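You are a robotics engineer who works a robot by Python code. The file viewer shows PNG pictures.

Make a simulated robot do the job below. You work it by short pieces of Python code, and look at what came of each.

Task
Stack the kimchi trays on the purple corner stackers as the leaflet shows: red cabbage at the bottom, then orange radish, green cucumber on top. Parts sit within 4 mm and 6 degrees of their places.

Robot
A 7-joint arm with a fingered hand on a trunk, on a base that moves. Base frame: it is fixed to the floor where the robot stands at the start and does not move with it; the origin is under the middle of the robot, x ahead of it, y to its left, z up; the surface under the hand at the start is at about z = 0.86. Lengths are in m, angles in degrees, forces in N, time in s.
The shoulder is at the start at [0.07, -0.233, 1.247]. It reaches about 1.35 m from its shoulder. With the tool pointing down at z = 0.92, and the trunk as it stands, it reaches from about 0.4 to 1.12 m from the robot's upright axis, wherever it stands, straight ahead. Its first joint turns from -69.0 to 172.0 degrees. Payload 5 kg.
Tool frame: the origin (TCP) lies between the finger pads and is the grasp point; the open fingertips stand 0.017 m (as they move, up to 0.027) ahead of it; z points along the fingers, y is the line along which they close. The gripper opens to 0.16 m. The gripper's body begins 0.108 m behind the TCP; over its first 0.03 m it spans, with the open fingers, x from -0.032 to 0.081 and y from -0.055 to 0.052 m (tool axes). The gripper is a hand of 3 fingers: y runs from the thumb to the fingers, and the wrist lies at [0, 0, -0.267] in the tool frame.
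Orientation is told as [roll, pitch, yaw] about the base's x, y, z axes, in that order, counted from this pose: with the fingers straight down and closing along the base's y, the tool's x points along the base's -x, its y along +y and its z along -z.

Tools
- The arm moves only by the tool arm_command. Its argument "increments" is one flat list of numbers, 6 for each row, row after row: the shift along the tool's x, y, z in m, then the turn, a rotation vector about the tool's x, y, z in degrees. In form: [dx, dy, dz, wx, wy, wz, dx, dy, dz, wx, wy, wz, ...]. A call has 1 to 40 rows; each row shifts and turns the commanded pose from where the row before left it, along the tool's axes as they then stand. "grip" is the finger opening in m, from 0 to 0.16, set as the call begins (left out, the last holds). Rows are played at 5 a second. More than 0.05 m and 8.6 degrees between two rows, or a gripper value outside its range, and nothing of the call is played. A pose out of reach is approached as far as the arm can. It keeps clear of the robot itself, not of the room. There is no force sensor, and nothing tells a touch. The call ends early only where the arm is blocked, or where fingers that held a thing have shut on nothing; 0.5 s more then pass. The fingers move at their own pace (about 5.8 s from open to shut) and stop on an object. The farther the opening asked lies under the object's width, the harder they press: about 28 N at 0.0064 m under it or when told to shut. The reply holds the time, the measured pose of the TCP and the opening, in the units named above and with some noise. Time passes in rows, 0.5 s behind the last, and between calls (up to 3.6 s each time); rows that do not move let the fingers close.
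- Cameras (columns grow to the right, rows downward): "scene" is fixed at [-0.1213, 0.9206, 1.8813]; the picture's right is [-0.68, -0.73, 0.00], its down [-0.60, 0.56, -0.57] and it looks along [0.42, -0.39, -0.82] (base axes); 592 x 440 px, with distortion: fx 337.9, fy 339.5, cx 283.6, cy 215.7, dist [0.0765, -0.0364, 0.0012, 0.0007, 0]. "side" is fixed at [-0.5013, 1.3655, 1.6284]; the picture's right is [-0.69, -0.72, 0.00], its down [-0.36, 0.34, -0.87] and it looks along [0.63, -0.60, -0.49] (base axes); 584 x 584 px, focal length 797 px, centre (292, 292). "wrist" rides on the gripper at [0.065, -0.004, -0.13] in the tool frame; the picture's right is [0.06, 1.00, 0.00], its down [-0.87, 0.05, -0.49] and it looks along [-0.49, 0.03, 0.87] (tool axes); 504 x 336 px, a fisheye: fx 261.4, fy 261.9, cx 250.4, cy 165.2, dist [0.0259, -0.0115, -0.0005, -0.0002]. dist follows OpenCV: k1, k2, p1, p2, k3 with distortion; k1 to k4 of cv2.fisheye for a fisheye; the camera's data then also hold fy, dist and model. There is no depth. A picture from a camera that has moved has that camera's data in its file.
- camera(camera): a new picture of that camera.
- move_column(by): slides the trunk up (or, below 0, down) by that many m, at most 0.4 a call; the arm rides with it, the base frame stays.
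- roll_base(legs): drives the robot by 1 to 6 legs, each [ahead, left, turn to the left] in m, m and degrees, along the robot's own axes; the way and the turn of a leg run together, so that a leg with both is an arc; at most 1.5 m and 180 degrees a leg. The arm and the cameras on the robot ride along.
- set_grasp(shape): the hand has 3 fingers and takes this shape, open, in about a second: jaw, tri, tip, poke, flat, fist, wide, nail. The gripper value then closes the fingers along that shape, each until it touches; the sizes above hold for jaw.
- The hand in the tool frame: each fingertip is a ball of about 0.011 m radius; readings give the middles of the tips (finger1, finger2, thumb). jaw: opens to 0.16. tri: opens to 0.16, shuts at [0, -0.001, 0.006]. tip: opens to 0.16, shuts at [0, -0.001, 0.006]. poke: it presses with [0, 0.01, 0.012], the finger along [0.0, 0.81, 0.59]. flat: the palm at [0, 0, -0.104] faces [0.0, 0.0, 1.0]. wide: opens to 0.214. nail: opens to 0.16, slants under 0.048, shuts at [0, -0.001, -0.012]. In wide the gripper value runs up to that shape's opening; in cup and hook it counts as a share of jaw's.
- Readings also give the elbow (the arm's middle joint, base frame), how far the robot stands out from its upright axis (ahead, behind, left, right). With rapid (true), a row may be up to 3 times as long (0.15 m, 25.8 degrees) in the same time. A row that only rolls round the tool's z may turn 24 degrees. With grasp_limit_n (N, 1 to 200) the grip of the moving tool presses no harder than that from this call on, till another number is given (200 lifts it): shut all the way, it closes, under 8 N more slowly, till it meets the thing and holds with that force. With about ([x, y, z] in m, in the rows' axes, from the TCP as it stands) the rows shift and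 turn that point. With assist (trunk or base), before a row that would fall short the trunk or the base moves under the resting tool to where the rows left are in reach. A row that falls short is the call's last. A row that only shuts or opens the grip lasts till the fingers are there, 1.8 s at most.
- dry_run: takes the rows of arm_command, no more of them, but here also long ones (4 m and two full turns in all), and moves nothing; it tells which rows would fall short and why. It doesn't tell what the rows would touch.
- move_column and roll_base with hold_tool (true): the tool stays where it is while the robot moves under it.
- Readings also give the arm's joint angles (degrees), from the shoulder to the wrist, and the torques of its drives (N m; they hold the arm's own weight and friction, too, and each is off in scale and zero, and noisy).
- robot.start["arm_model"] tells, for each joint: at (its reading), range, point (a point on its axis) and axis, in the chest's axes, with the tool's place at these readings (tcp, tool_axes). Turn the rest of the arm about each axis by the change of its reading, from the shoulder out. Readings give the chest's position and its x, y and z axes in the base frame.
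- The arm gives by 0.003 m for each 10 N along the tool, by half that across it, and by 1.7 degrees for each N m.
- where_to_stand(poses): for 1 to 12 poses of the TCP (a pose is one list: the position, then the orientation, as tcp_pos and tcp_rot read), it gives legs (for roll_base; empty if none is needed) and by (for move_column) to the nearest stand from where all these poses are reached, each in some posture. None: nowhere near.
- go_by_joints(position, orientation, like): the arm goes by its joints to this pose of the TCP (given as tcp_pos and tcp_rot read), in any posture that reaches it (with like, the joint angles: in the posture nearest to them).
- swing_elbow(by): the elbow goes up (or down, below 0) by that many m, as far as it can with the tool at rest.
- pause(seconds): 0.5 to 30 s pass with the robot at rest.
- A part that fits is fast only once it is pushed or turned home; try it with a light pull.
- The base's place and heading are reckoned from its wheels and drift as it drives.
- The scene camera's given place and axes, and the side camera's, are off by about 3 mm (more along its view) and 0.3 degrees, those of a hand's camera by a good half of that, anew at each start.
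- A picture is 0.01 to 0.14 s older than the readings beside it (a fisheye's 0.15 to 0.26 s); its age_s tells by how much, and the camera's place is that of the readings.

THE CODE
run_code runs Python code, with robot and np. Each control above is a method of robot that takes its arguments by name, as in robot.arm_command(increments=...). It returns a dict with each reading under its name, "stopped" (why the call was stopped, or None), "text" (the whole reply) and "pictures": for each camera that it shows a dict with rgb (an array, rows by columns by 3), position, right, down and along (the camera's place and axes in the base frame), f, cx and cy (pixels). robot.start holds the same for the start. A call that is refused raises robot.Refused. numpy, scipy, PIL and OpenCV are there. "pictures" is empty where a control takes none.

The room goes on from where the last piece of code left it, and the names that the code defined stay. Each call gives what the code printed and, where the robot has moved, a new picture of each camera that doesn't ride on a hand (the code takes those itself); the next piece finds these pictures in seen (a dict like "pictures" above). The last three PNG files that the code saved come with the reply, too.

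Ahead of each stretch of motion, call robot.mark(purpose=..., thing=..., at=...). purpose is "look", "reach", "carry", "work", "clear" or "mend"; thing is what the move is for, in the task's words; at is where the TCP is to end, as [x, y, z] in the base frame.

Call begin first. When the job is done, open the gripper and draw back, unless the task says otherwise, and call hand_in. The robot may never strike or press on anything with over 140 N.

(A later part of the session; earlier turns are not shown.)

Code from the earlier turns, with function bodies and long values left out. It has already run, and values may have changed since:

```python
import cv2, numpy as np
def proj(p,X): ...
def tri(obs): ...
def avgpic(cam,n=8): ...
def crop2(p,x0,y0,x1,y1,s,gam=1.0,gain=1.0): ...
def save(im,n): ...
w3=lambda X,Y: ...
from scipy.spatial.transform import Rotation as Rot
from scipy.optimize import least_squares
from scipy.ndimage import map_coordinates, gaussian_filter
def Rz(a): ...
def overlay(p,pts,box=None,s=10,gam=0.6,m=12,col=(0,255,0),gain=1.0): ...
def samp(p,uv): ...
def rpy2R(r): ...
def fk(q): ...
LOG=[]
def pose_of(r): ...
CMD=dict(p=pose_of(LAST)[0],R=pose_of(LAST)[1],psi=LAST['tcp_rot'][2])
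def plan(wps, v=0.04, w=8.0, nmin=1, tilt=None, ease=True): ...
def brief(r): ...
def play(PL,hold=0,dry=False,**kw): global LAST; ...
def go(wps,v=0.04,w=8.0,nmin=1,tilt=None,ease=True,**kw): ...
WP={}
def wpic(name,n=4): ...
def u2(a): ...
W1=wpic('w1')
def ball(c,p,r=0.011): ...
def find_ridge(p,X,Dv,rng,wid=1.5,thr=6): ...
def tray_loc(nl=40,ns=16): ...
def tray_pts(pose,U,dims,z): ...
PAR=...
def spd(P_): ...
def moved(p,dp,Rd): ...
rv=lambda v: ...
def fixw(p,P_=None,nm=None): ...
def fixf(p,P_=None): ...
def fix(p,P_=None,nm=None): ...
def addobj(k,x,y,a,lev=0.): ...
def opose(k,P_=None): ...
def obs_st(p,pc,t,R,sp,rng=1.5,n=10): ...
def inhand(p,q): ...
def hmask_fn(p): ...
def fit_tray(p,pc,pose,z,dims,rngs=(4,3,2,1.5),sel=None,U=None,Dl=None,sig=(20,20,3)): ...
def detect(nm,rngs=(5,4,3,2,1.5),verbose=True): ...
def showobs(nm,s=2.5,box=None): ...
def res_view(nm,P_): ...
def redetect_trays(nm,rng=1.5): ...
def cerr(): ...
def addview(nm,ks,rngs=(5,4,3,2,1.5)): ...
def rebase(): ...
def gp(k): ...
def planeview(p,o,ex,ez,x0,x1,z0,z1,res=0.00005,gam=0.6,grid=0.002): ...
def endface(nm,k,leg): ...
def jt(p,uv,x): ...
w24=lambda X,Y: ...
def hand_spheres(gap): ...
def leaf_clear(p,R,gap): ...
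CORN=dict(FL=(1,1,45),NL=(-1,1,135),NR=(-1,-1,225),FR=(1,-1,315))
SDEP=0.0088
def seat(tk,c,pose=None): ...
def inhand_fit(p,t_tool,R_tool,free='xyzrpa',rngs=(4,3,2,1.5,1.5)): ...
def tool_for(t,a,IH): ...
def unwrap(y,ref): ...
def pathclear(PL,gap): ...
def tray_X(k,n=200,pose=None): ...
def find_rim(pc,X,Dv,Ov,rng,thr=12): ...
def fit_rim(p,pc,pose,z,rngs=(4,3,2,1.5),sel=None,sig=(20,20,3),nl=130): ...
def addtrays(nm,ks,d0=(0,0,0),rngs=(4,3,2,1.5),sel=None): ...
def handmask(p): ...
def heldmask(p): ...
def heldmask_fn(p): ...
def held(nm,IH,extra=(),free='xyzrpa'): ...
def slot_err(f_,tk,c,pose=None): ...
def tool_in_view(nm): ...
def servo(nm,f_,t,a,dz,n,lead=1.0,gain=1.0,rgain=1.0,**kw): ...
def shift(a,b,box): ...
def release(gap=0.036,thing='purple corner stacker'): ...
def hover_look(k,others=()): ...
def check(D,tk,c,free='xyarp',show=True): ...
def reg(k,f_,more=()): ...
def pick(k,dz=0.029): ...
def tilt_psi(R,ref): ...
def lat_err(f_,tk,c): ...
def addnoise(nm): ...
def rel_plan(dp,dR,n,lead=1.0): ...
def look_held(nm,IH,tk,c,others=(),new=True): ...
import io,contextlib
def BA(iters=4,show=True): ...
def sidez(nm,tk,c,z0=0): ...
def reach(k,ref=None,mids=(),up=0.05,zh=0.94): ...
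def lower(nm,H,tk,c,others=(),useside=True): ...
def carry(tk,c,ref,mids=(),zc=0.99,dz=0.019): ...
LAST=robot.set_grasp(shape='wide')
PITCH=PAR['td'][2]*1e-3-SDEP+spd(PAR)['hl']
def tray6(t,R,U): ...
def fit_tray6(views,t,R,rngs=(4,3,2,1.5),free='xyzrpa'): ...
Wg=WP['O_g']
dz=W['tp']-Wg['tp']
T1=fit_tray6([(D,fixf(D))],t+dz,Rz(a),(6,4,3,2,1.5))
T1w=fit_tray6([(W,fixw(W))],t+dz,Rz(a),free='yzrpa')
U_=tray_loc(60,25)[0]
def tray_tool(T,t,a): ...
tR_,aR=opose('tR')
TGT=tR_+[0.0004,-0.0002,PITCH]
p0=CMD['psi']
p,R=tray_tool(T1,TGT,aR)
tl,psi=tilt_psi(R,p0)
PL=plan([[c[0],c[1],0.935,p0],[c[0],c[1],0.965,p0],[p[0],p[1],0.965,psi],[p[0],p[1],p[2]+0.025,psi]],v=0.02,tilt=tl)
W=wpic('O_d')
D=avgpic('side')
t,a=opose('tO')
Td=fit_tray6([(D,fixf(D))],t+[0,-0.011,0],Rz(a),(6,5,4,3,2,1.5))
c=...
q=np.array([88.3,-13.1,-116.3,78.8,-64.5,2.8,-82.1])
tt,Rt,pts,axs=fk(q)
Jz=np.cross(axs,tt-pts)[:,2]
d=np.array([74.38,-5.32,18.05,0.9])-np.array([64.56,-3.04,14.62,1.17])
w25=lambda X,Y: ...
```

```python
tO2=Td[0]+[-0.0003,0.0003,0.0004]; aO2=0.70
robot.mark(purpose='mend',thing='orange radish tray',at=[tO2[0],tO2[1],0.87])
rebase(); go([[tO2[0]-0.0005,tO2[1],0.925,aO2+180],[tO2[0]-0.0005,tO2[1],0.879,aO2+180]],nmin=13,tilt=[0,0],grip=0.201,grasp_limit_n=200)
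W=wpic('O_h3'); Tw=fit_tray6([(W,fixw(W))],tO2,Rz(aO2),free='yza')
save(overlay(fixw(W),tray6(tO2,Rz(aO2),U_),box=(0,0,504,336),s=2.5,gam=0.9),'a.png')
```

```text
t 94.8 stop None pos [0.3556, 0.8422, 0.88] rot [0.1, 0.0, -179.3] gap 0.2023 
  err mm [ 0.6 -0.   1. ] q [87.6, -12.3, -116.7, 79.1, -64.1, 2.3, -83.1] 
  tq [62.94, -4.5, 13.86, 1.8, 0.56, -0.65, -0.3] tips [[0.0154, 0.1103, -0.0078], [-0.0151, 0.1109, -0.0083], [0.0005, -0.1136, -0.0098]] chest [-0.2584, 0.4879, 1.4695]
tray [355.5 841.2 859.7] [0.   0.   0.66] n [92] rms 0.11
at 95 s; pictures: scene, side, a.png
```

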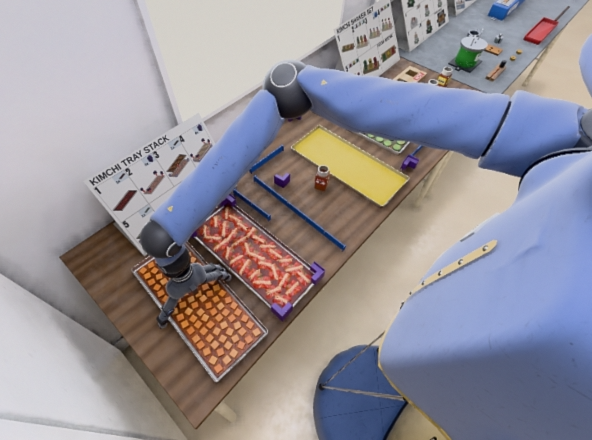

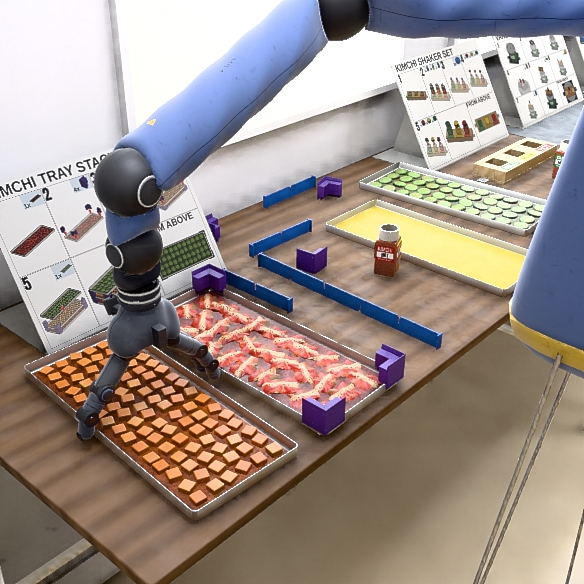

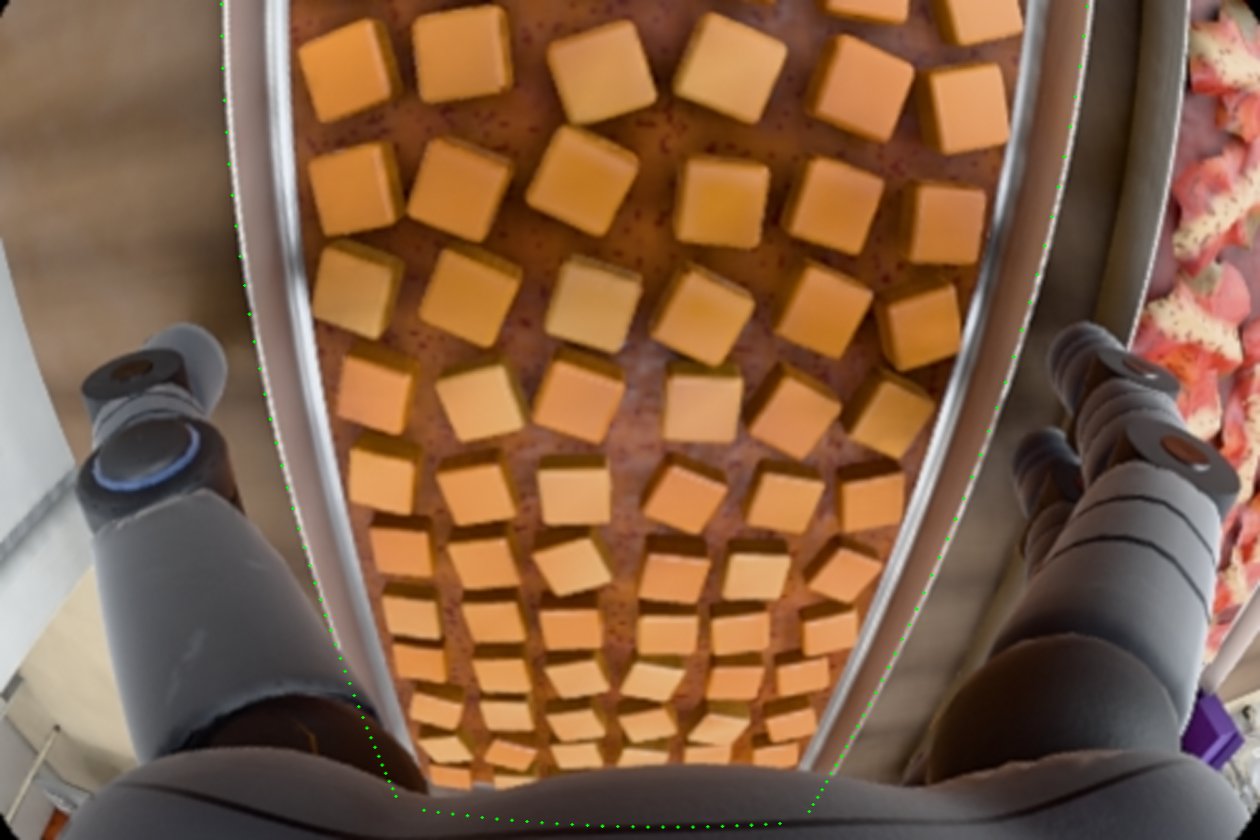

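```python
rebase(); c=CMD['p']
play(rel_plan(np.array([-0.001,-0.0007,0.8692-c[2]]),np.eye(3),4))
play([],hold=8,grip=0.0,grasp_limit_n=200)
Wg2=wpic('O_g2',8); Wg2['side']=avgpic('side')
play(rel_plan(np.array([0,0,0.009]),np.eye(3),5))
Wl1=wpic('O_l1',8); Wl1['side']=avgpic('side')
LAST=robot.pause(seconds=3); brief(LAST)
Wl2=wpic('O_l2',8); Wl2['side']=avgpic('side')
def gsh(a,b,box):
    x0,y0,x1,y1=box; f=lambda p:np.ascontiguousarray(p['rgb'].mean(2)[y0:y1,x0:x1]).astype(np.float32)
    try: return np.round(cv2.findTransformECC(f(a),f(b),np.eye(2,3,dtype=np.float32),cv2.MOTION_TRANSLATION)[1][:,2],2)
    except Exception as e: return None
def in_tool(p,t,a):
    b=io.StringIO()
    with contextlib.redirect_stdout(b): T=fit_tray6([(p,fixw(p))],np.array([p['tp'][0],p['tp'][1],p['tp'][2]-0.0105]),Rz(a),free='yzrpa')
    return np.round(p['tR'].T@(T[0]-p['tp'])*1e3,2),np.round(Rot.from_matrix(T[1]@Rz(-a)@rpy2R([0,0,a+(180 if abs(CMD['psi'])>90 else 0)])@p['tR'].T).as_rotvec(degrees=True),2)
for n in('O_g','O_l','O_g2','O_l1','O_l2'):
    p=WP[n]; print(n,in_tool(p,None,0.5),'thumb cap',gsh(WP['O_g'],p,(52,136,84,150)),'thumb knuckle',gsh(WP['O_g'],p,(48,162,94,196)),'finger knuckle',gsh(WP['O_g'],p,(445,163,480,188)),'food L',gsh(WP['O_g'],p,(120,60,200,190)),'food R',gsh(WP['O_g'],p,(290,60,370,190)))
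for n in('O_g2','O_l1','O_l2'):
    p=WP[n]; T1=fit_tray6([(p['side'],fixf(p['side']))],tO2+[0,0,p['tp'][2]-0.871],Rz(aO2))
```

```text
t 96.0 stop None pos [0.354, 0.8428, 0.8688] rot [0.1, 0.1, -179.3] gap 0.2023 
  err mm [-0.6  1.3 -0.4] q [86.8, -12.4, -117.2, 78.6, -63.6, 1.8, -83.4] 
  tq [63.33, -5.06, 13.68, 1.75, 0.38, -0.48, -0.29] tips [[0.0154, 0.1103, -0.0078], [-0.0151, 0.1109, -0.0083], [0.0005, -0.1136, -0.0098]] chest [-0.2583, 0.4877, 1.4695]
t 98.3 stop None pos [0.3536, 0.8422, 0.8701] rot [0.0, 0.1, -179.3] gap 0.1901 
  err mm [-1.   0.7  0.9] q [86.8, -12.4, -117.1, 78.7, -63.5, 1.7, -83.3] 
  tq [61.3, -5.19, 12.97, 1.85, 0.48, -0.51, -0.34] tips [[0.0152, 0.1051, -0.0027], [-0.0146, 0.1042, -0.0029], [0.0, -0.1052, -0.0034]] chest [-0.2587, 0.4877, 1.4695]
t 99.7 stop None pos [0.3548, 0.8426, 0.8736] rot [0.0, 0.0, -179.3] gap 0.1888 
  err mm [ 1.2  0.4 -5.5] q [87.1, -12.3, -116.9, 79.1, -63.7, 1.8, -83.1] 
  tq [73.83, -5.49, 17.99, 1.32, 0.44, -0.48, -0.36] tips [[0.0162, 0.104, -0.0029], [-0.0149, 0.1039, -0.0022], [-0.0005, -0.1049, -0.0032]] chest [-0.2561, 0.49, 1.469]
t 102.7 stop None pos [0.3549, 0.8427, 0.8734] rot [0.0, 0.0, -179.3] gap 0.1875 
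  err mm [ 1.3  0.5 -5.7] q [87.1, -12.3, -116.9, 79.1, -63.8, 1.8, -83.1] 
  tq [73.94, -5.9, 17.73, 1.34, 0.51, -0.48, -0.36] tips [[0.0162, 0.104, -0.0029], [-0.0149, 0.1039, -0.0022], [-0.0005, -0.1049, -0.0032]] chest [-0.256, 0.49, 1.469]
O_g (array([-0.03, -0.18,  9.28]), array([ 0.18,  0.36, -0.11])) thumb cap [0. 0.] thumb knuckle [-0. -0.] finger knuckle [-0.  0.] food L [ 0. -0.] food R [ 0. -0.]
O_l (array([-0.04, -0.78, 11.96]), array([ 0.65, -0.22,  0.09])) thumb cap [1.   0.02] thumb knuckle [ 1.21 -0.38] finger knuckle [-0.4  -0.09] food L [ 1.18 -1.09] food R [-0.12 -0.89]
O_g2 (array([-0.02,  0.17, 11.05]), array([-0.17,  0.01,  0.05])) thumb cap [-0.79  0.3 ] thumb knuckle [-0.71  0.3 ] finger knuckle [0.27 0.21] food L [-0.97 -4.39] food R [ 0.41 -4.34]
O_l1 (array([-0.  ,  0.19, 11.36]), array([ 0.12,  0.36, -0.1 ])) thumb cap [ 0.26 -0.02] thumb knuckle [ 0.28 -0.08] finger knuckle [-0.01  0.14] food L [-0.19 -5.22] food R [ 0.02 -4.94]
O_l2 (array([ 0.  , -0.03, 11.79]), array([ 0.21,  0.44, -0.11])) thumb cap [ 0.19 -0.01] thumb knuckle [ 0.09 -0.03] finger knuckle [-1.68 -0.62] food L [-0.32 -5.3 ] food R [-0.4  -5.23]
tray [355.8 841.9 859.7] [-0.11  0.01  0.66] n [223] rms 0.08
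tray [355.3 842.5 861.7] [-0.2   0.46  0.64] n [222] rms 0.07
tray [355.8 842.6 860.9] [0.01 0.26 0.66] n [224] rms 0.09
at 103 s; pictures: scene, side
```

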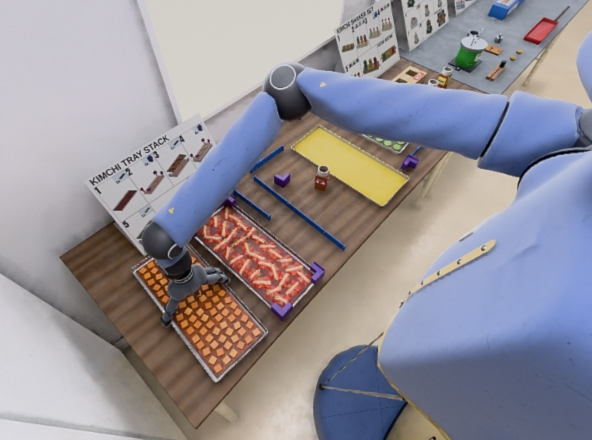

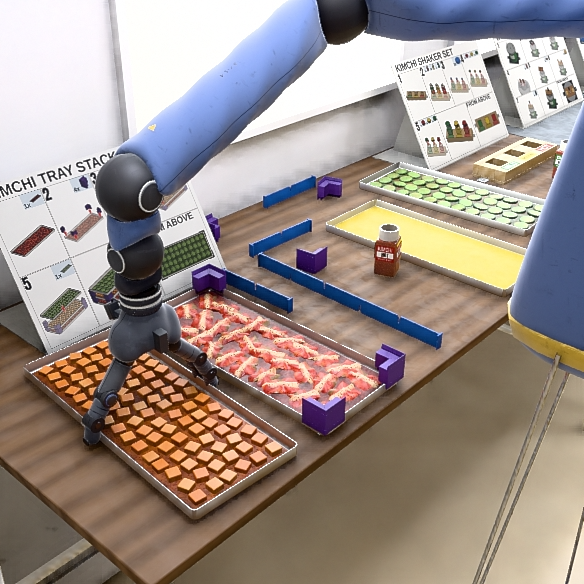

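```python
def rep(n):
    p=WP[n]; r=WP['O_l2']; print(n,in_tool(p,None,0.5),'thumb cap',gsh(r,p,(52,136,84,150)),'tk',gsh(r,p,(48,162,94,196)),'fk',gsh(r,p,(445,163,480,188)),'food L',gsh(r,p,(120,60,200,190)),'food R',gsh(r,p,(290,60,370,190)))
    return fit_tray6([(p['side'],fixf(p['side']))],tO2+[0,0,p['tp'][2]-0.872],Rz(aO2))
play(rel_plan(np.array([0,0,0.004]),np.eye(3),3))
p=wpic('O_l3',8); p['side']=avgpic('side'); T1=rep('O_l3')
LAST=robot.pause(seconds=4); brief(LAST)
p=wpic('O_l4',8); p['side']=avgpic('side'); T1=rep('O_l4')
ns=('O_g2','O_l1','O_l2','O_l4')
save(np.vstack([np.hstack([crop2(WP[n],45,115,115,205,6,0.6) for n in ns]),np.hstack([crop2(WP[n],388,115,458,205,6,0.6) for n in ns])]),'a.png')
```

```text
t 103.6 stop None pos [0.3543, 0.8433, 0.8772] rot [0.0, 0.0, -179.3] gap 0.1873 
  err mm [-0.6  0.6 -0.2] q [87.4, -12.2, -116.7, 79.4, -64.0, 1.9, -82.9] 
  tq [74.27, -5.54, 18.04, 1.47, 0.38, -0.67, -0.3] tips [[0.0149, 0.1034, -0.0024], [-0.0149, 0.1039, -0.0022], [-0.0005, -0.1049, -0.0032]] chest [-0.2559, 0.49, 1.469]
O_l3 (array([ 0.  , -0.19, 10.89]), array([ 0.49,  1.14, -0.15])) thumb cap [0.02 0.02] tk [ 0.05 -0.01] fk [-1.2  -0.48] food L [-0.04  0.05] food R [-0.45 -0.32]
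tray [355.  842.9 864.8] [0.4  1.06 0.69] n [225] rms 0.16
t 107.6 stop None pos [0.3538, 0.8423, 0.8784] rot [0.0, 0.0, -179.3] gap 0.1864 
  err mm [-1.1 -0.4  1. ] q [87.4, -12.2, -116.6, 79.4, -64.0, 1.9, -82.9] 
  tq [70.9, -5.28, 16.55, 1.43, 0.25, -0.34, -0.35] tips [[0.0156, 0.1018, -0.0008], [-0.0149, 0.1022, -0.0016], [-0.0001, -0.104, -0.0031]] chest [-0.2563, 0.4899, 1.4691]
O_l4 (array([-0.01,  1.06, 17.93]), array([ 2.3 ,  0.09, -0.09])) thumb cap [ 1.54 -0.21] tk [ 1.14 -0.35] fk [-1.88 -0.94] food L [ 3.82 -4.99] food R [-3.3  -4.25]
tray [355.3 842.9 859.8] [-0.12  0.03  0.62] n [227] rms 0.08
at 108 s; pictures: scene, side, a.png
```

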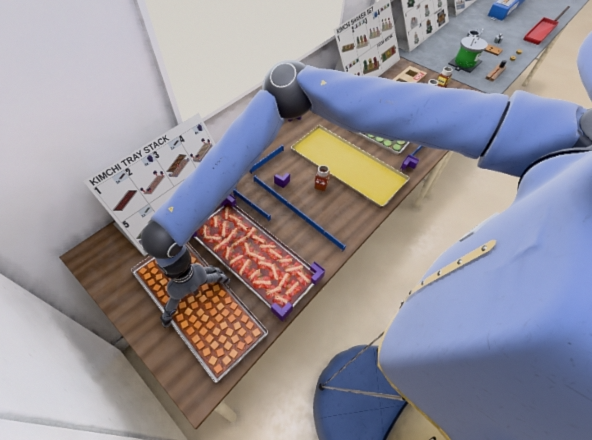

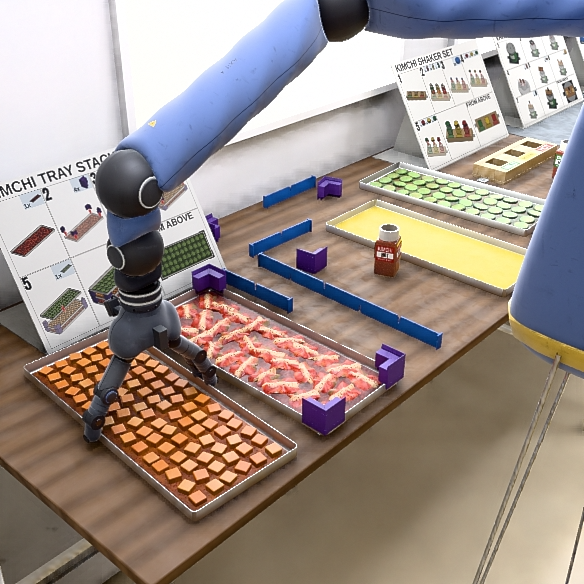

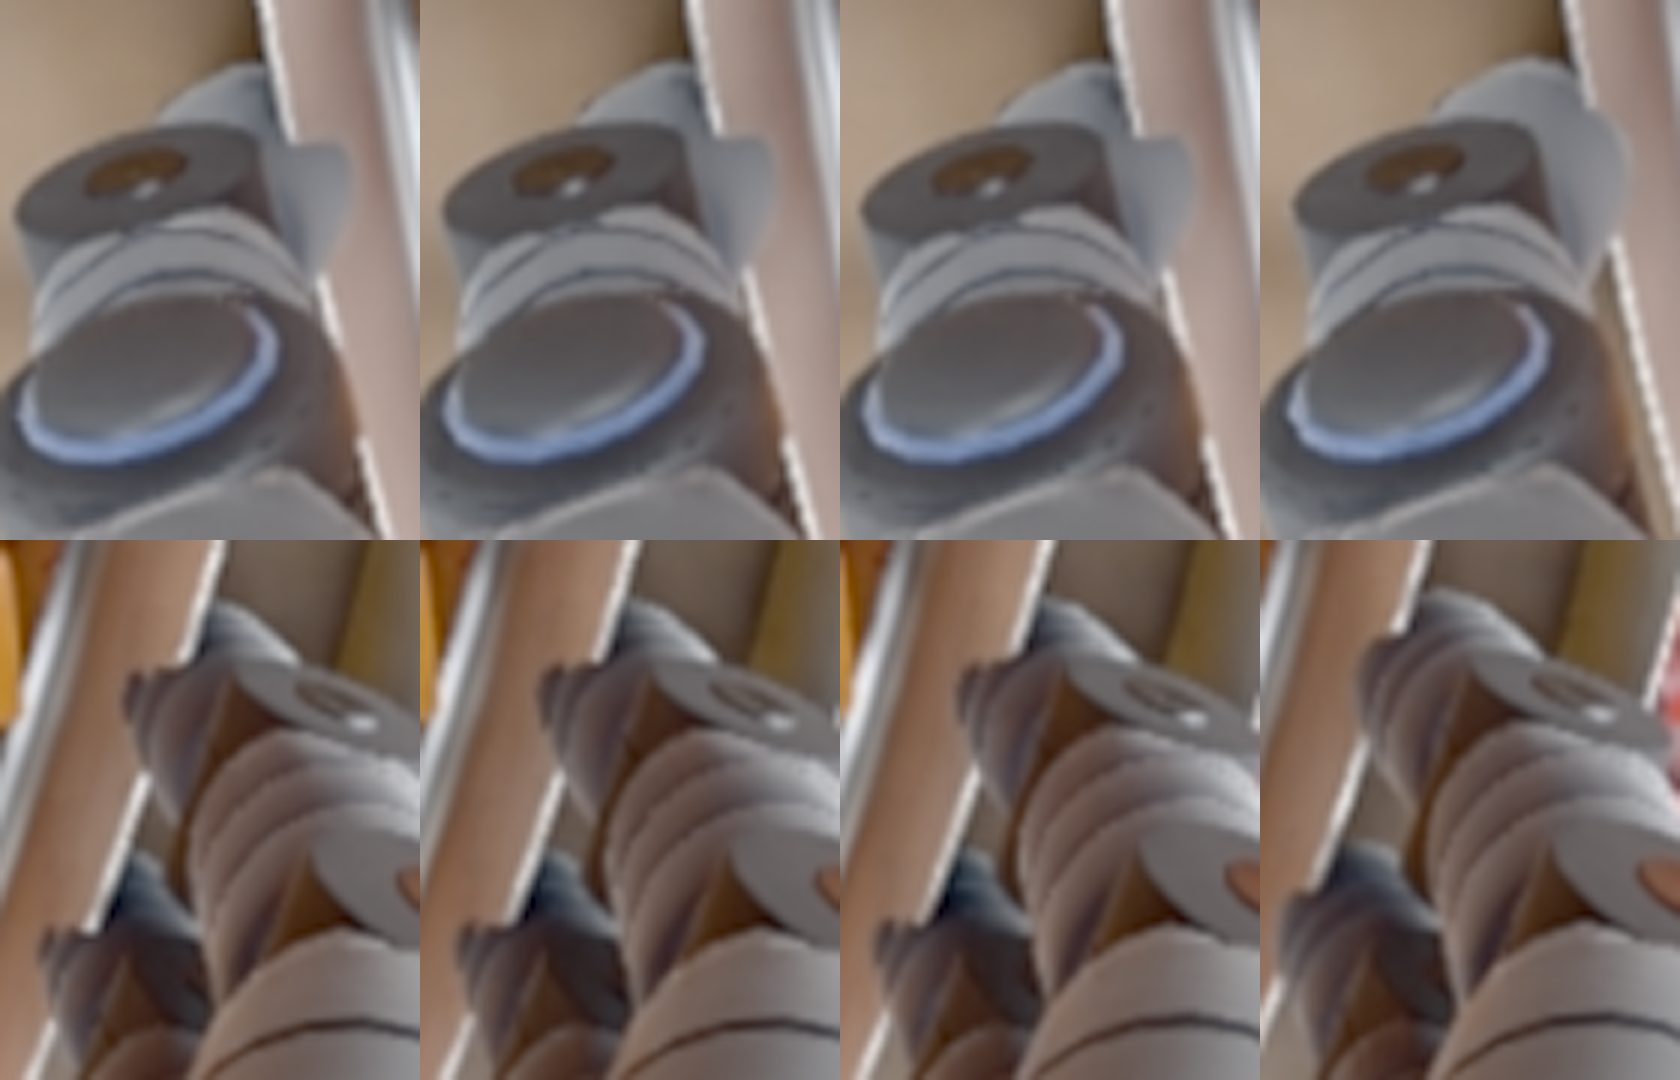

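```python
zc=0.8818; EXP=[]
for i in range(7):
    b=io.StringIO()
    with contextlib.redirect_stdout(b): play(rel_plan(np.array([0,0,-0.004 if i else -0.008]),np.eye(3),2))
    zc-=0.004 if i else 0.008; p=wpic('O_p%d'%i,4); z=LAST['tcp_pos'][2]
    print(round(zc,4),LAST['tcp_pos'],LAST['tcp_rot'],'defl',round((z-zc)*1e3,1),LAST['joint torques'][:4],LAST['finger_gap'],[t[1:] for t in LAST['fingertips']],in_tool(p,None,0.62)[0],'cap',gsh(WP['O_l2'],p,(52,136,84,150)))
    if z<0.8712 or z-zc>0.014: break
```

```text
0.8738 [0.3544, 0.8436, 0.8765] [0.0, 0.1, -179.3] defl 2.7 [59.13, -3.51, 11.94, 1.66] 0.1868 [[0.1018, -0.0008], [0.1022, -0.0016], [-0.104, -0.0031]] [-0.03  0.45 16.74] cap [ 1.12 -0.02]
0.8698 [0.3544, 0.8437, 0.876] [0.0, 0.1, -179.3] defl 6.2 [52.61, -3.83, 8.8, 1.32] 0.1875 [[0.1017, -0.0023], [0.1028, -0.0019], [-0.104, -0.0031]] [-0.03  0.17 15.61] cap [ 1.45 -0.13]
0.8658 [0.3538, 0.8434, 0.8762] [-0.1, 0.0, -179.3] defl 10.4 [47.65, -2.93, 7.28, 0.9] 0.1891 [[0.1017, -0.0023], [0.1028, -0.0019], [-0.104, -0.0031]] [-0.    0.31 15.29] cap [ 1.34 -0.17]
0.8618 [0.3537, 0.8426, 0.8761] [-0.1, 0.1, -179.3] defl 14.3 [40.85, -2.45, 4.53, 1.58] 0.1901 [[0.1017, -0.0023], [0.104, -0.0034], [-0.104, -0.0031]] [-0.03 -0.05 16.37] cap [ 1.21 -0.07]
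at 110 s; pictures: scene, side
```

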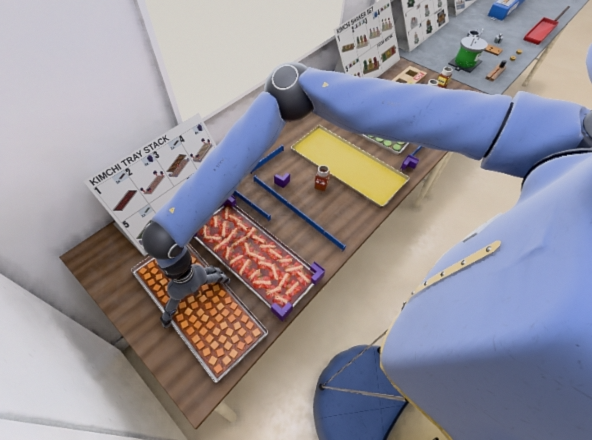

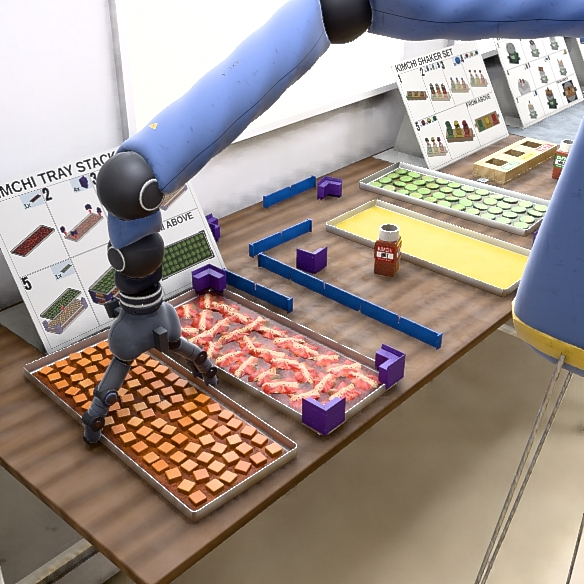

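```python
def prof(p,a,b,n=200):
    s=np.linspace(0,1,n)[:,None]; a=np.array(a,float); b=np.array(b,float); return samp(p,a+(b-a)*s).mean(1),np.linalg.norm(b-a)*s[:,0]
def edgepos(p,a,b):
    v,s=prof(p,a,b); g=np.abs(np.gradient(gaussian_filter(v,4))); return round(s[g.argmax()],2)
ns=['O_h3','O_g','O_l','O_g2','O_l1','O_l2','O_l3','O_l4','O_p0','O_p1','O_p2','O_p3']
for n in ns:
    p=WP[n]
    print(n,'thumb prox inner',edgepos(p,(105,245),(135,245)),'thumb outer',edgepos(p,(30,200),(55,200)),'f1 prox outer',edgepos(p,(470,230),(495,230)),'f2 inner',edgepos(p,(390,226),(420,226)),'f1 mid cap',gsh(WP['O_l2'],p,(432,180,476,225)))
ns=('O_g2','O_l4','O_p1','O_p3')
save(np.vstack([np.hstack([crop2(WP[n],45,115,115,205,6,0.6) for n in ns]),np.hstack([crop2(WP[n],388,115,458,245,6,0.6) for n in ns])]),'a.png')
```

```text
O_h3 thumb prox inner 24.72 thumb outer 1.26 f1 prox outer 16.21 f2 inner 21.26 f1 mid cap [8.   4.07]
O_g thumb prox inner 26.23 thumb outer 14.82 f1 prox outer 9.55 f2 inner 10.4 f1 mid cap [1.01 0.5 ]
O_l thumb prox inner 29.25 thumb outer 15.45 f1 prox outer 9.67 f2 inner 19.45 f1 mid cap [1.06 0.49]
O_g2 thumb prox inner 26.08 thumb outer 13.82 f1 prox outer 9.8 f2 inner 20.05 f1 mid cap [1.14 0.56]
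O_l1 thumb prox inner 26.38 thumb outer 0.75 f1 prox outer 9.67 f2 inner 9.8 f1 mid cap [1.05 0.52]
O_l2 thumb prox inner 26.23 thumb outer 0.88 f1 prox outer 9.17 f2 inner 9.5 f1 mid cap [0. 0.]
O_l3 thumb prox inner 26.83 thumb outer 4.02 f1 prox outer 2.26 f2 inner 12.06 f1 mid cap [-0.29 -0.12]
O_l4 thumb prox inner 27.29 thumb outer 5.53 f1 prox outer 2.26 f2 inner 9.8 f1 mid cap [-0.85 -0.41]
O_p0 thumb prox inner 27.44 thumb outer 4.77 f1 prox outer 2.39 f2 inner 16.43 f1 mid cap [-0.42 -0.19]
O_p1 thumb prox inner 26.98 thumb outer 4.65 f1 prox outer 2.26 f2 inner 17.94 f1 mid cap [-0.16 -0.08]
O_p2 thumb prox inner 27.14 thumb outer 4.52 f1 prox outer 8.54 f2 inner 11.76 f1 mid cap [0.23 0.15]
O_p3 thumb prox inner 26.98 thumb outer 4.4 f1 prox outer 9.42 f2 inner 10.55 f1 mid cap [0.94 0.45]
at 110 s; pictures: a.png
```

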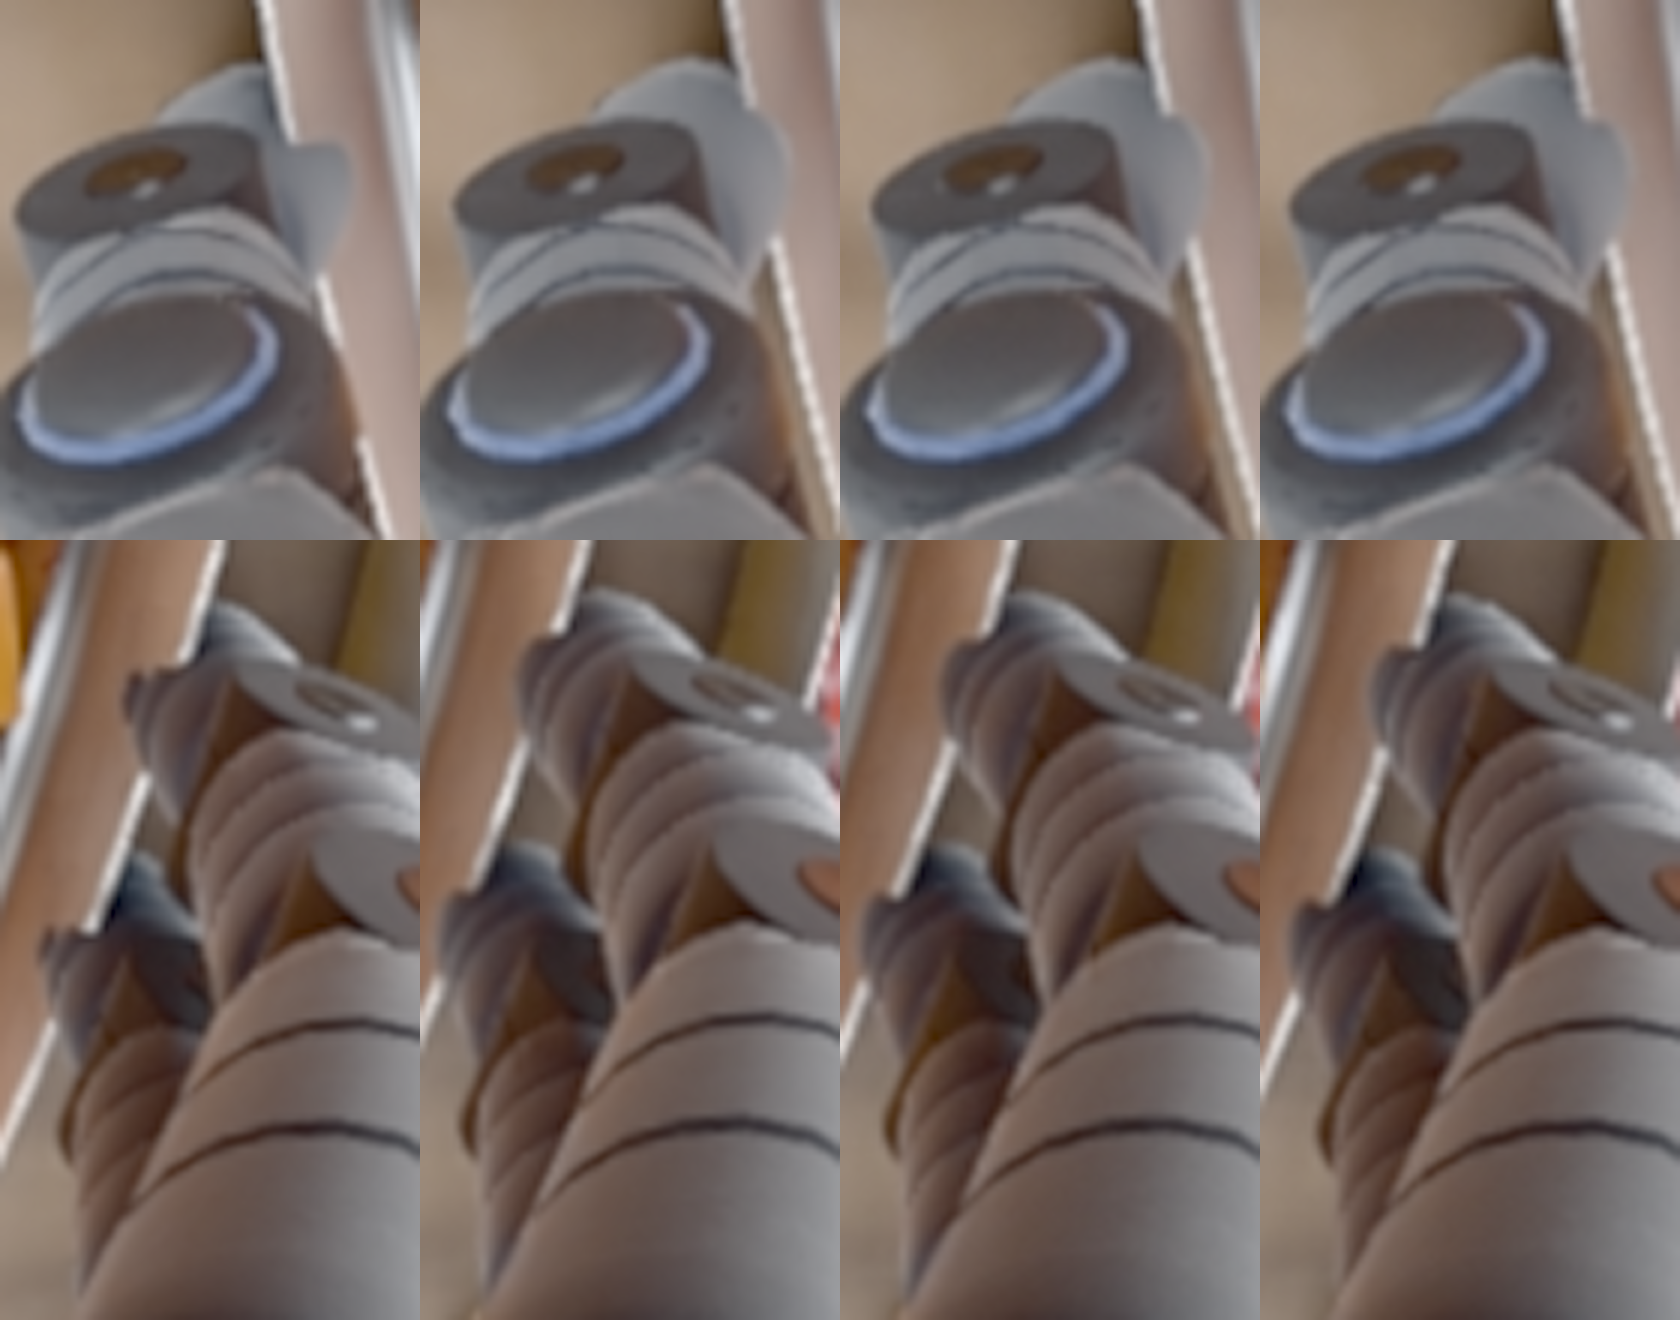

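```python
for r,c in LOG[-4:]: print(r['joint torques'],r['joint angles'],r['chest position'])
def step(dz,nm,n=2,**kw):
    global zc
    b=io.StringIO()
    with contextlib.redirect_stdout(b): play(rel_plan(np.array([0,0,dz]),np.eye(3),n),**kw)
    zc+=dz; p=wpic(nm,4); z=LAST['tcp_pos'][2]
    print(round(zc,4),LAST['tcp_pos'],LAST['tcp_rot'],'defl',round((z-zc)*1e3,1),LAST['joint torques'][:6],LAST['finger_gap'],[t[1:] for t in LAST['fingertips']],in_tool(p,None,0.62)[0],'cap',gsh(WP['O_l2'],p,(52,136,84,150)),'f',gsh(WP['O_l2'],p,(432,180,476,225))); return p
step(0.015,'O_q0',3); step(0.004,'O_q1'); p=step(0.003,'O_q2',hold=3)
D=avgpic('side'); T1=fit_tray6([(D,fixf(D))],tO2,Rz(aO2))
```

```text
[59.13, -3.51, 11.94, 1.66, 0.41, -1.01, -0.38] [87.3, -12.3, -116.7, 79.0, -63.9, 2.0, -83.2] [-0.2581, 0.4874, 1.4682]
[52.61, -3.83, 8.8, 1.32, 0.56, -1.3, -0.41] [87.2, -12.3, -116.8, 78.8, -63.9, 2.0, -83.3] [-0.259, 0.4871, 1.4693]
[47.65, -2.93, 7.28, 0.9, 0.82, -1.96, -0.39] [87.1, -12.4, -116.8, 78.6, -63.8, 2.0, -83.4] [-0.2601, 0.4868, 1.4699]
[40.85, -2.45, 4.53, 1.58, 0.52, -1.66, -0.39] [87.0, -12.4, -116.9, 78.5, -63.7, 1.9, -83.5] [-0.2614, 0.4861, 1.469]
0.8768 [0.3532, 0.8425, 0.8768] [-0.1, 0.0, -179.3] defl 0.0 [63.23, -5.08, 13.7, 1.4, 0.53, -0.83] 0.1886 [[0.1017, -0.0023], [0.103, -0.0024], [-0.104, -0.0031]] [-0.01  0.88 17.17] cap [ 1.45 -0.11] f [0.77 0.36]
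0.8808 [0.3534, 0.8421, 0.8772] [-0.1, -0.1, -179.3] defl -3.6 [71.14, -5.5, 17.25, 2.21, 0.4, -0.13] 0.1879 [[0.102, -0.0015], [0.1018, -0.0018], [-0.104, -0.0031]] [ 0.03  0.07 16.59] cap [ 1.52 -0.21] f [0.25 0.16]
0.8838 [0.3539, 0.8443, 0.8934] [-0.4, 0.2, -179.6] defl 9.6 [46.59, -2.35, 7.98, 1.92, 0.94, -0.69] 0.1594 [[0.0872, 0.0055], [0.0869, 0.0064], [-0.0858, 0.0062]] [-0.04  0.07 10.5 ] cap [19.9 -4.1] f [-4.57 -2.04]
tray [355.2 844.9 859.7] [-0.13  0.02  0.54] n [230] rms 0.08
at 113 s; pictures: scene, side
```

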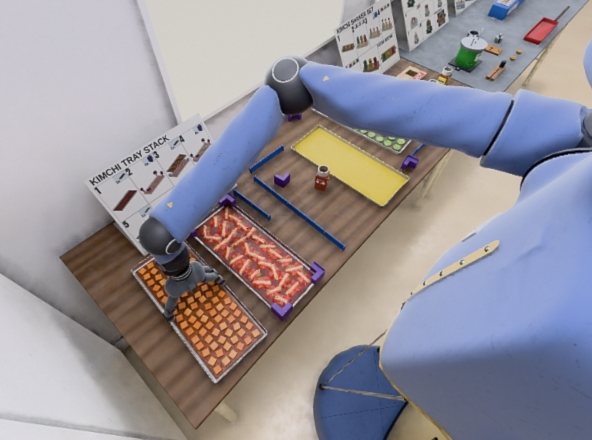

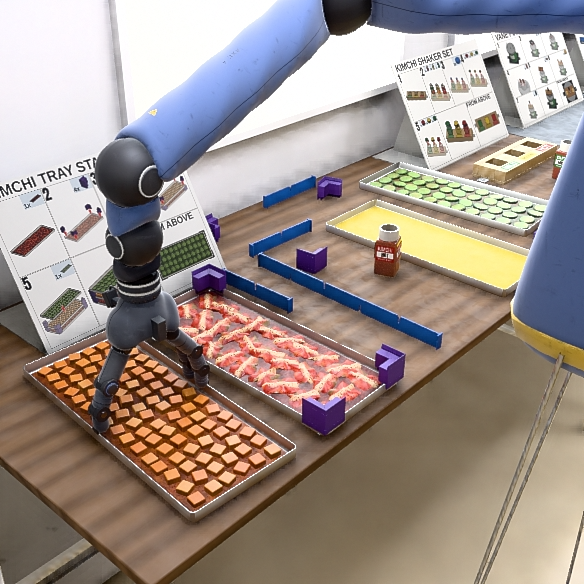

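```python
p=avgpic('wrist',4); print(p['position'],WP['O_q2']['position'],p['position']-WP['O_q2']['position']+WP['O_q2']['tp'])
save(crop2(p,0,0,504,336,2.5),'a.png'); D=avgpic('side'); save(crop2(D,40,310,240,460,7),'b.png')
print(robot.dry_run(increments=[0]*6)['text'])
```

```text
[0.4179 0.8494 1.0237] [0.4179 0.8494 1.0237] [0.3539 0.8443 0.8934]
every row is in reach
fingertips at the last pose, as now bent (base frame): [[0.37, 0.755, 0.878], [0.34, 0.755, 0.878], [0.353, 0.928, 0.878]]
at 113 s; pictures: scene, side, a.png, b.png
```

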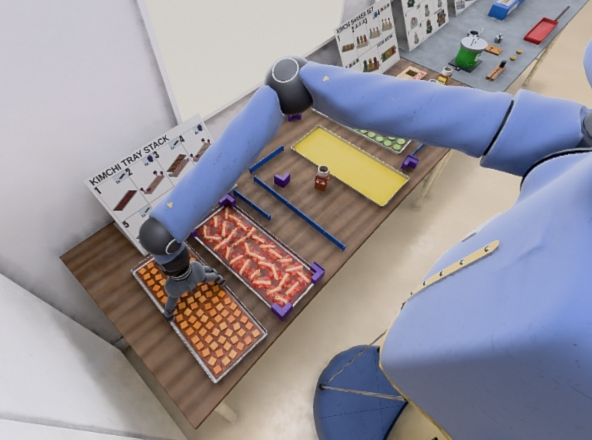

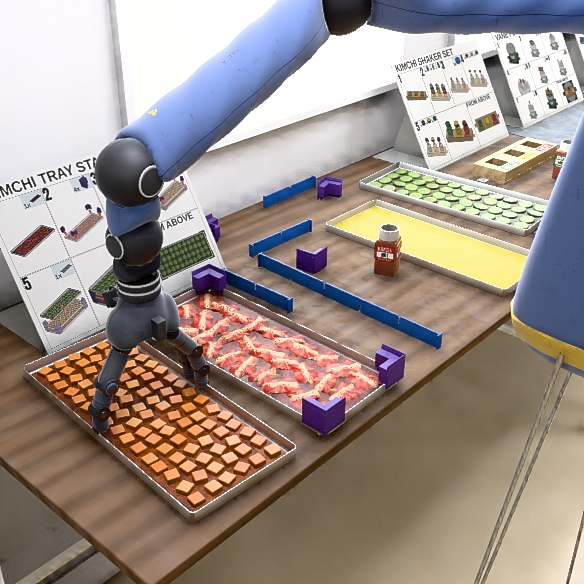

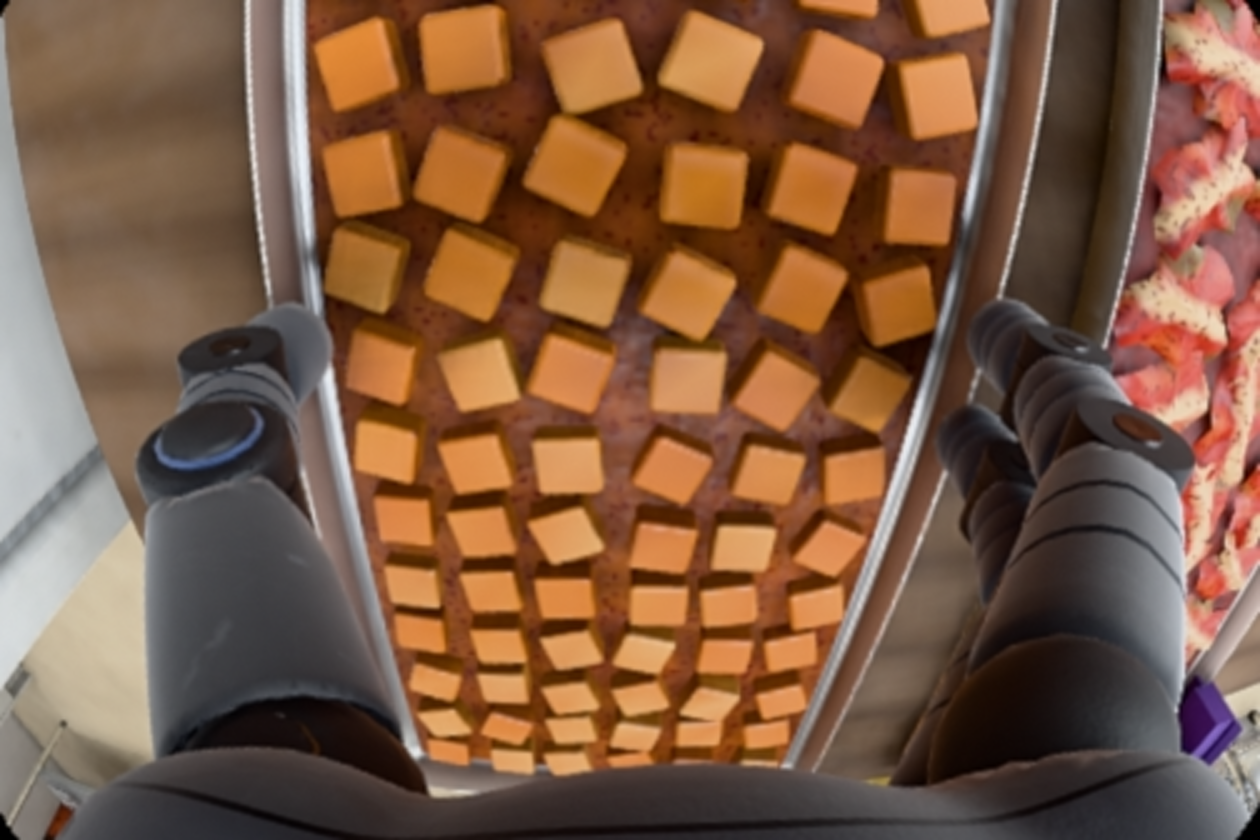

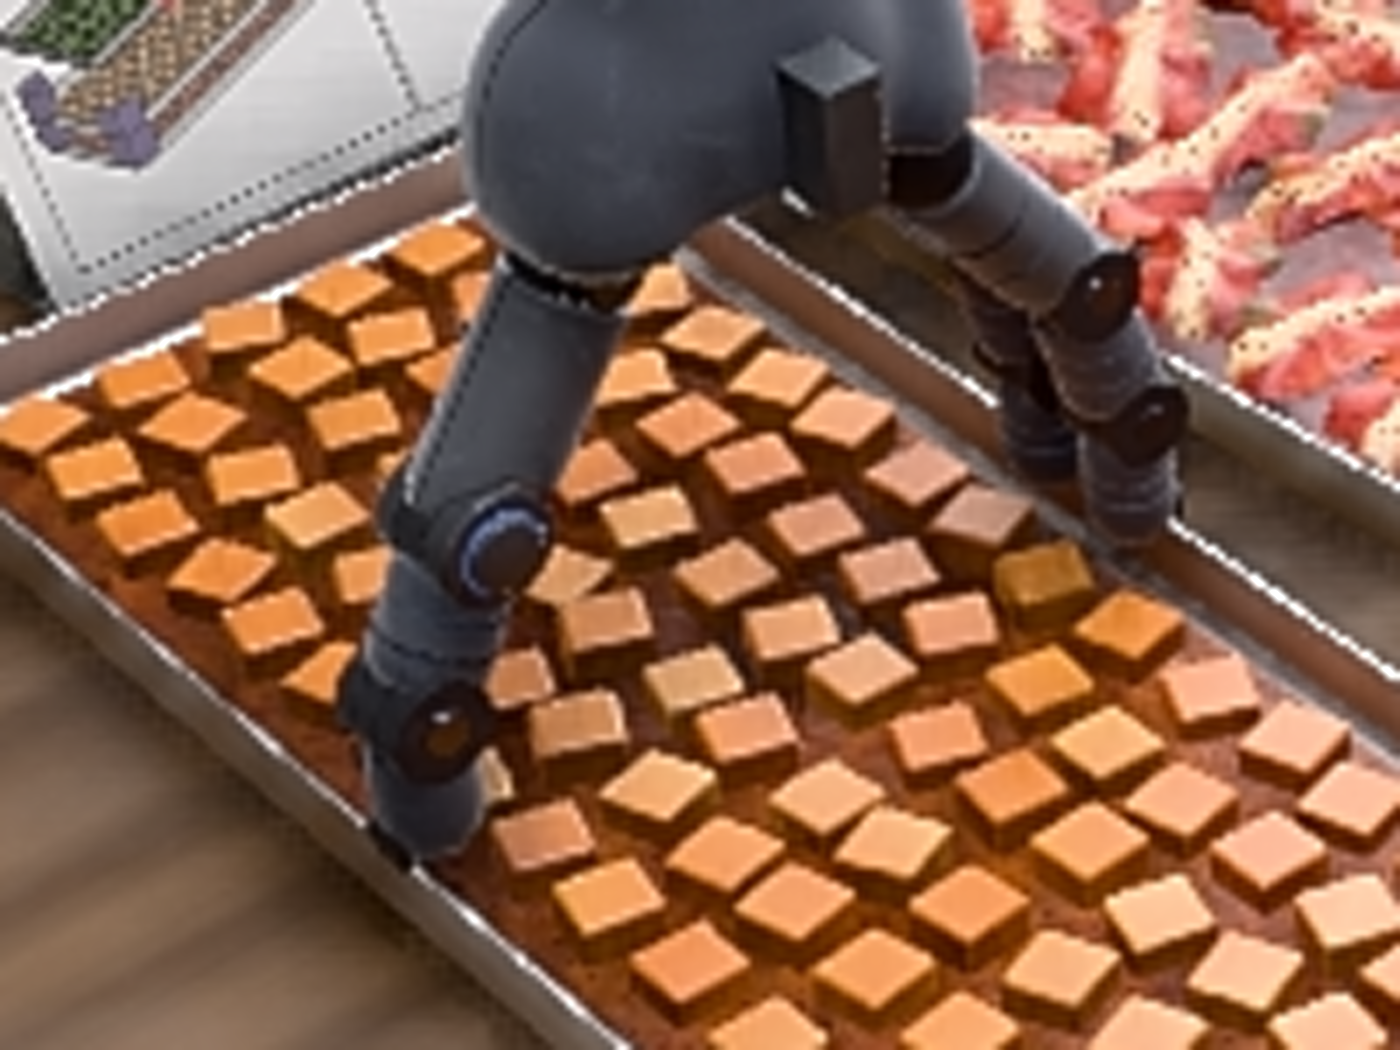

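```python
robot.mark(purpose='mend',thing='orange radish tray',at=[0.355,0.845,0.888])
step(0.019,'O_r0',3,grip=0.163)
play([],hold=1,grip=0.128)
D=avgpic('side'); T1=fit_tray6([(D,fixf(D))],T1[0],T1[1])
W=wpic('O_r1'); tp,tR=pose_of(LAST); T=[tp+tR@t for t in LAST['fingertips']]; print(np.array(T))
save(crop2(W,0,0,504,336,2.5),'a.png'); save(crop2(D,40,310,240,460,7),'b.png')
# height of the food, from two hand pictures taken at different heights
A_,B_=fixw(WP['O_h'],None,'O_h'),fixw(WP['O_g'])
for a,b in(((426,122),(286,172)),((472,116),(370,152)),((434,175),(302,253)),((803,140),(920,200)),((852,141),(1003,201)),((850,192),(993,283)),((417,205),(293,340))):
    print(tri([(A_,w25(*a)),(B_,w25(*b))]))
```

```text
0.9028 [0.3556, 0.8413, 0.9026] [0.1, 0.0, -179.5] defl -0.2 [62.82, -4.66, 13.78, 1.33, 0.59, -0.45] 0.159 [[0.0916, 0.0059], [0.0927, 0.0064], [-0.0936, 0.0045]] [-0.07  7.84  8.43] cap [20.84 -3.87] f [-12.97  -5.62]
t 115.8 stop None pos [0.3556, 0.8413, 0.9023] rot [0.1, 0.0, -179.5] gap 0.1271 
  err mm [  1.7  -3.  -10.1] q [88.9, -11.7, -115.3, 80.7, -65.2, 2.7, -82.4] 
  tq [63.12, -4.24, 14.03, 1.62, 0.5, -0.52, -0.34] tips [[0.0145, 0.0737, 0.0073], [-0.0148, 0.074, 0.0056], [0.0002, -0.0763, 0.0049]] chest [-0.2574, 0.4876, 1.4694]
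tray [355.2 844.9 859.7] [-0.13  0.01  0.54] n [236] rms 0.08
[[0.3707 0.7677 0.8951]
 [0.3414 0.7672 0.8968]
 [0.3551 0.9176 0.8973]]
(array([0.4016, 0.9271, 0.8791]), [array([0.3, 0.9]), array([-0.5, -1.6])])
(array([0.4027, 0.9142, 0.8633]), [array([0.2, 0.7]), array([-0.4, -1.1])])
(array([0.3835, 0.9244, 0.8799]), [array([-0., -0.]), array([0. , 0.1])])
(array([0.402 , 0.7947, 0.8724]), [array([-0.7,  1.4]), array([ 1.2, -2.3])])
(array([0.4052, 0.7779, 0.8781]), [array([-0.3,  0.8]), array([ 0.5, -1.2])])
(array([0.3869, 0.7761, 0.8791]), [array([-0.3,  0.5]), array([ 0.6, -0.9])])
(array([0.373 , 0.9236, 0.8952]), [array([3.1, 3.1]), array([-5.5, -5. ])])
at 116 s; pictures: scene, side, a.png, b.png
```

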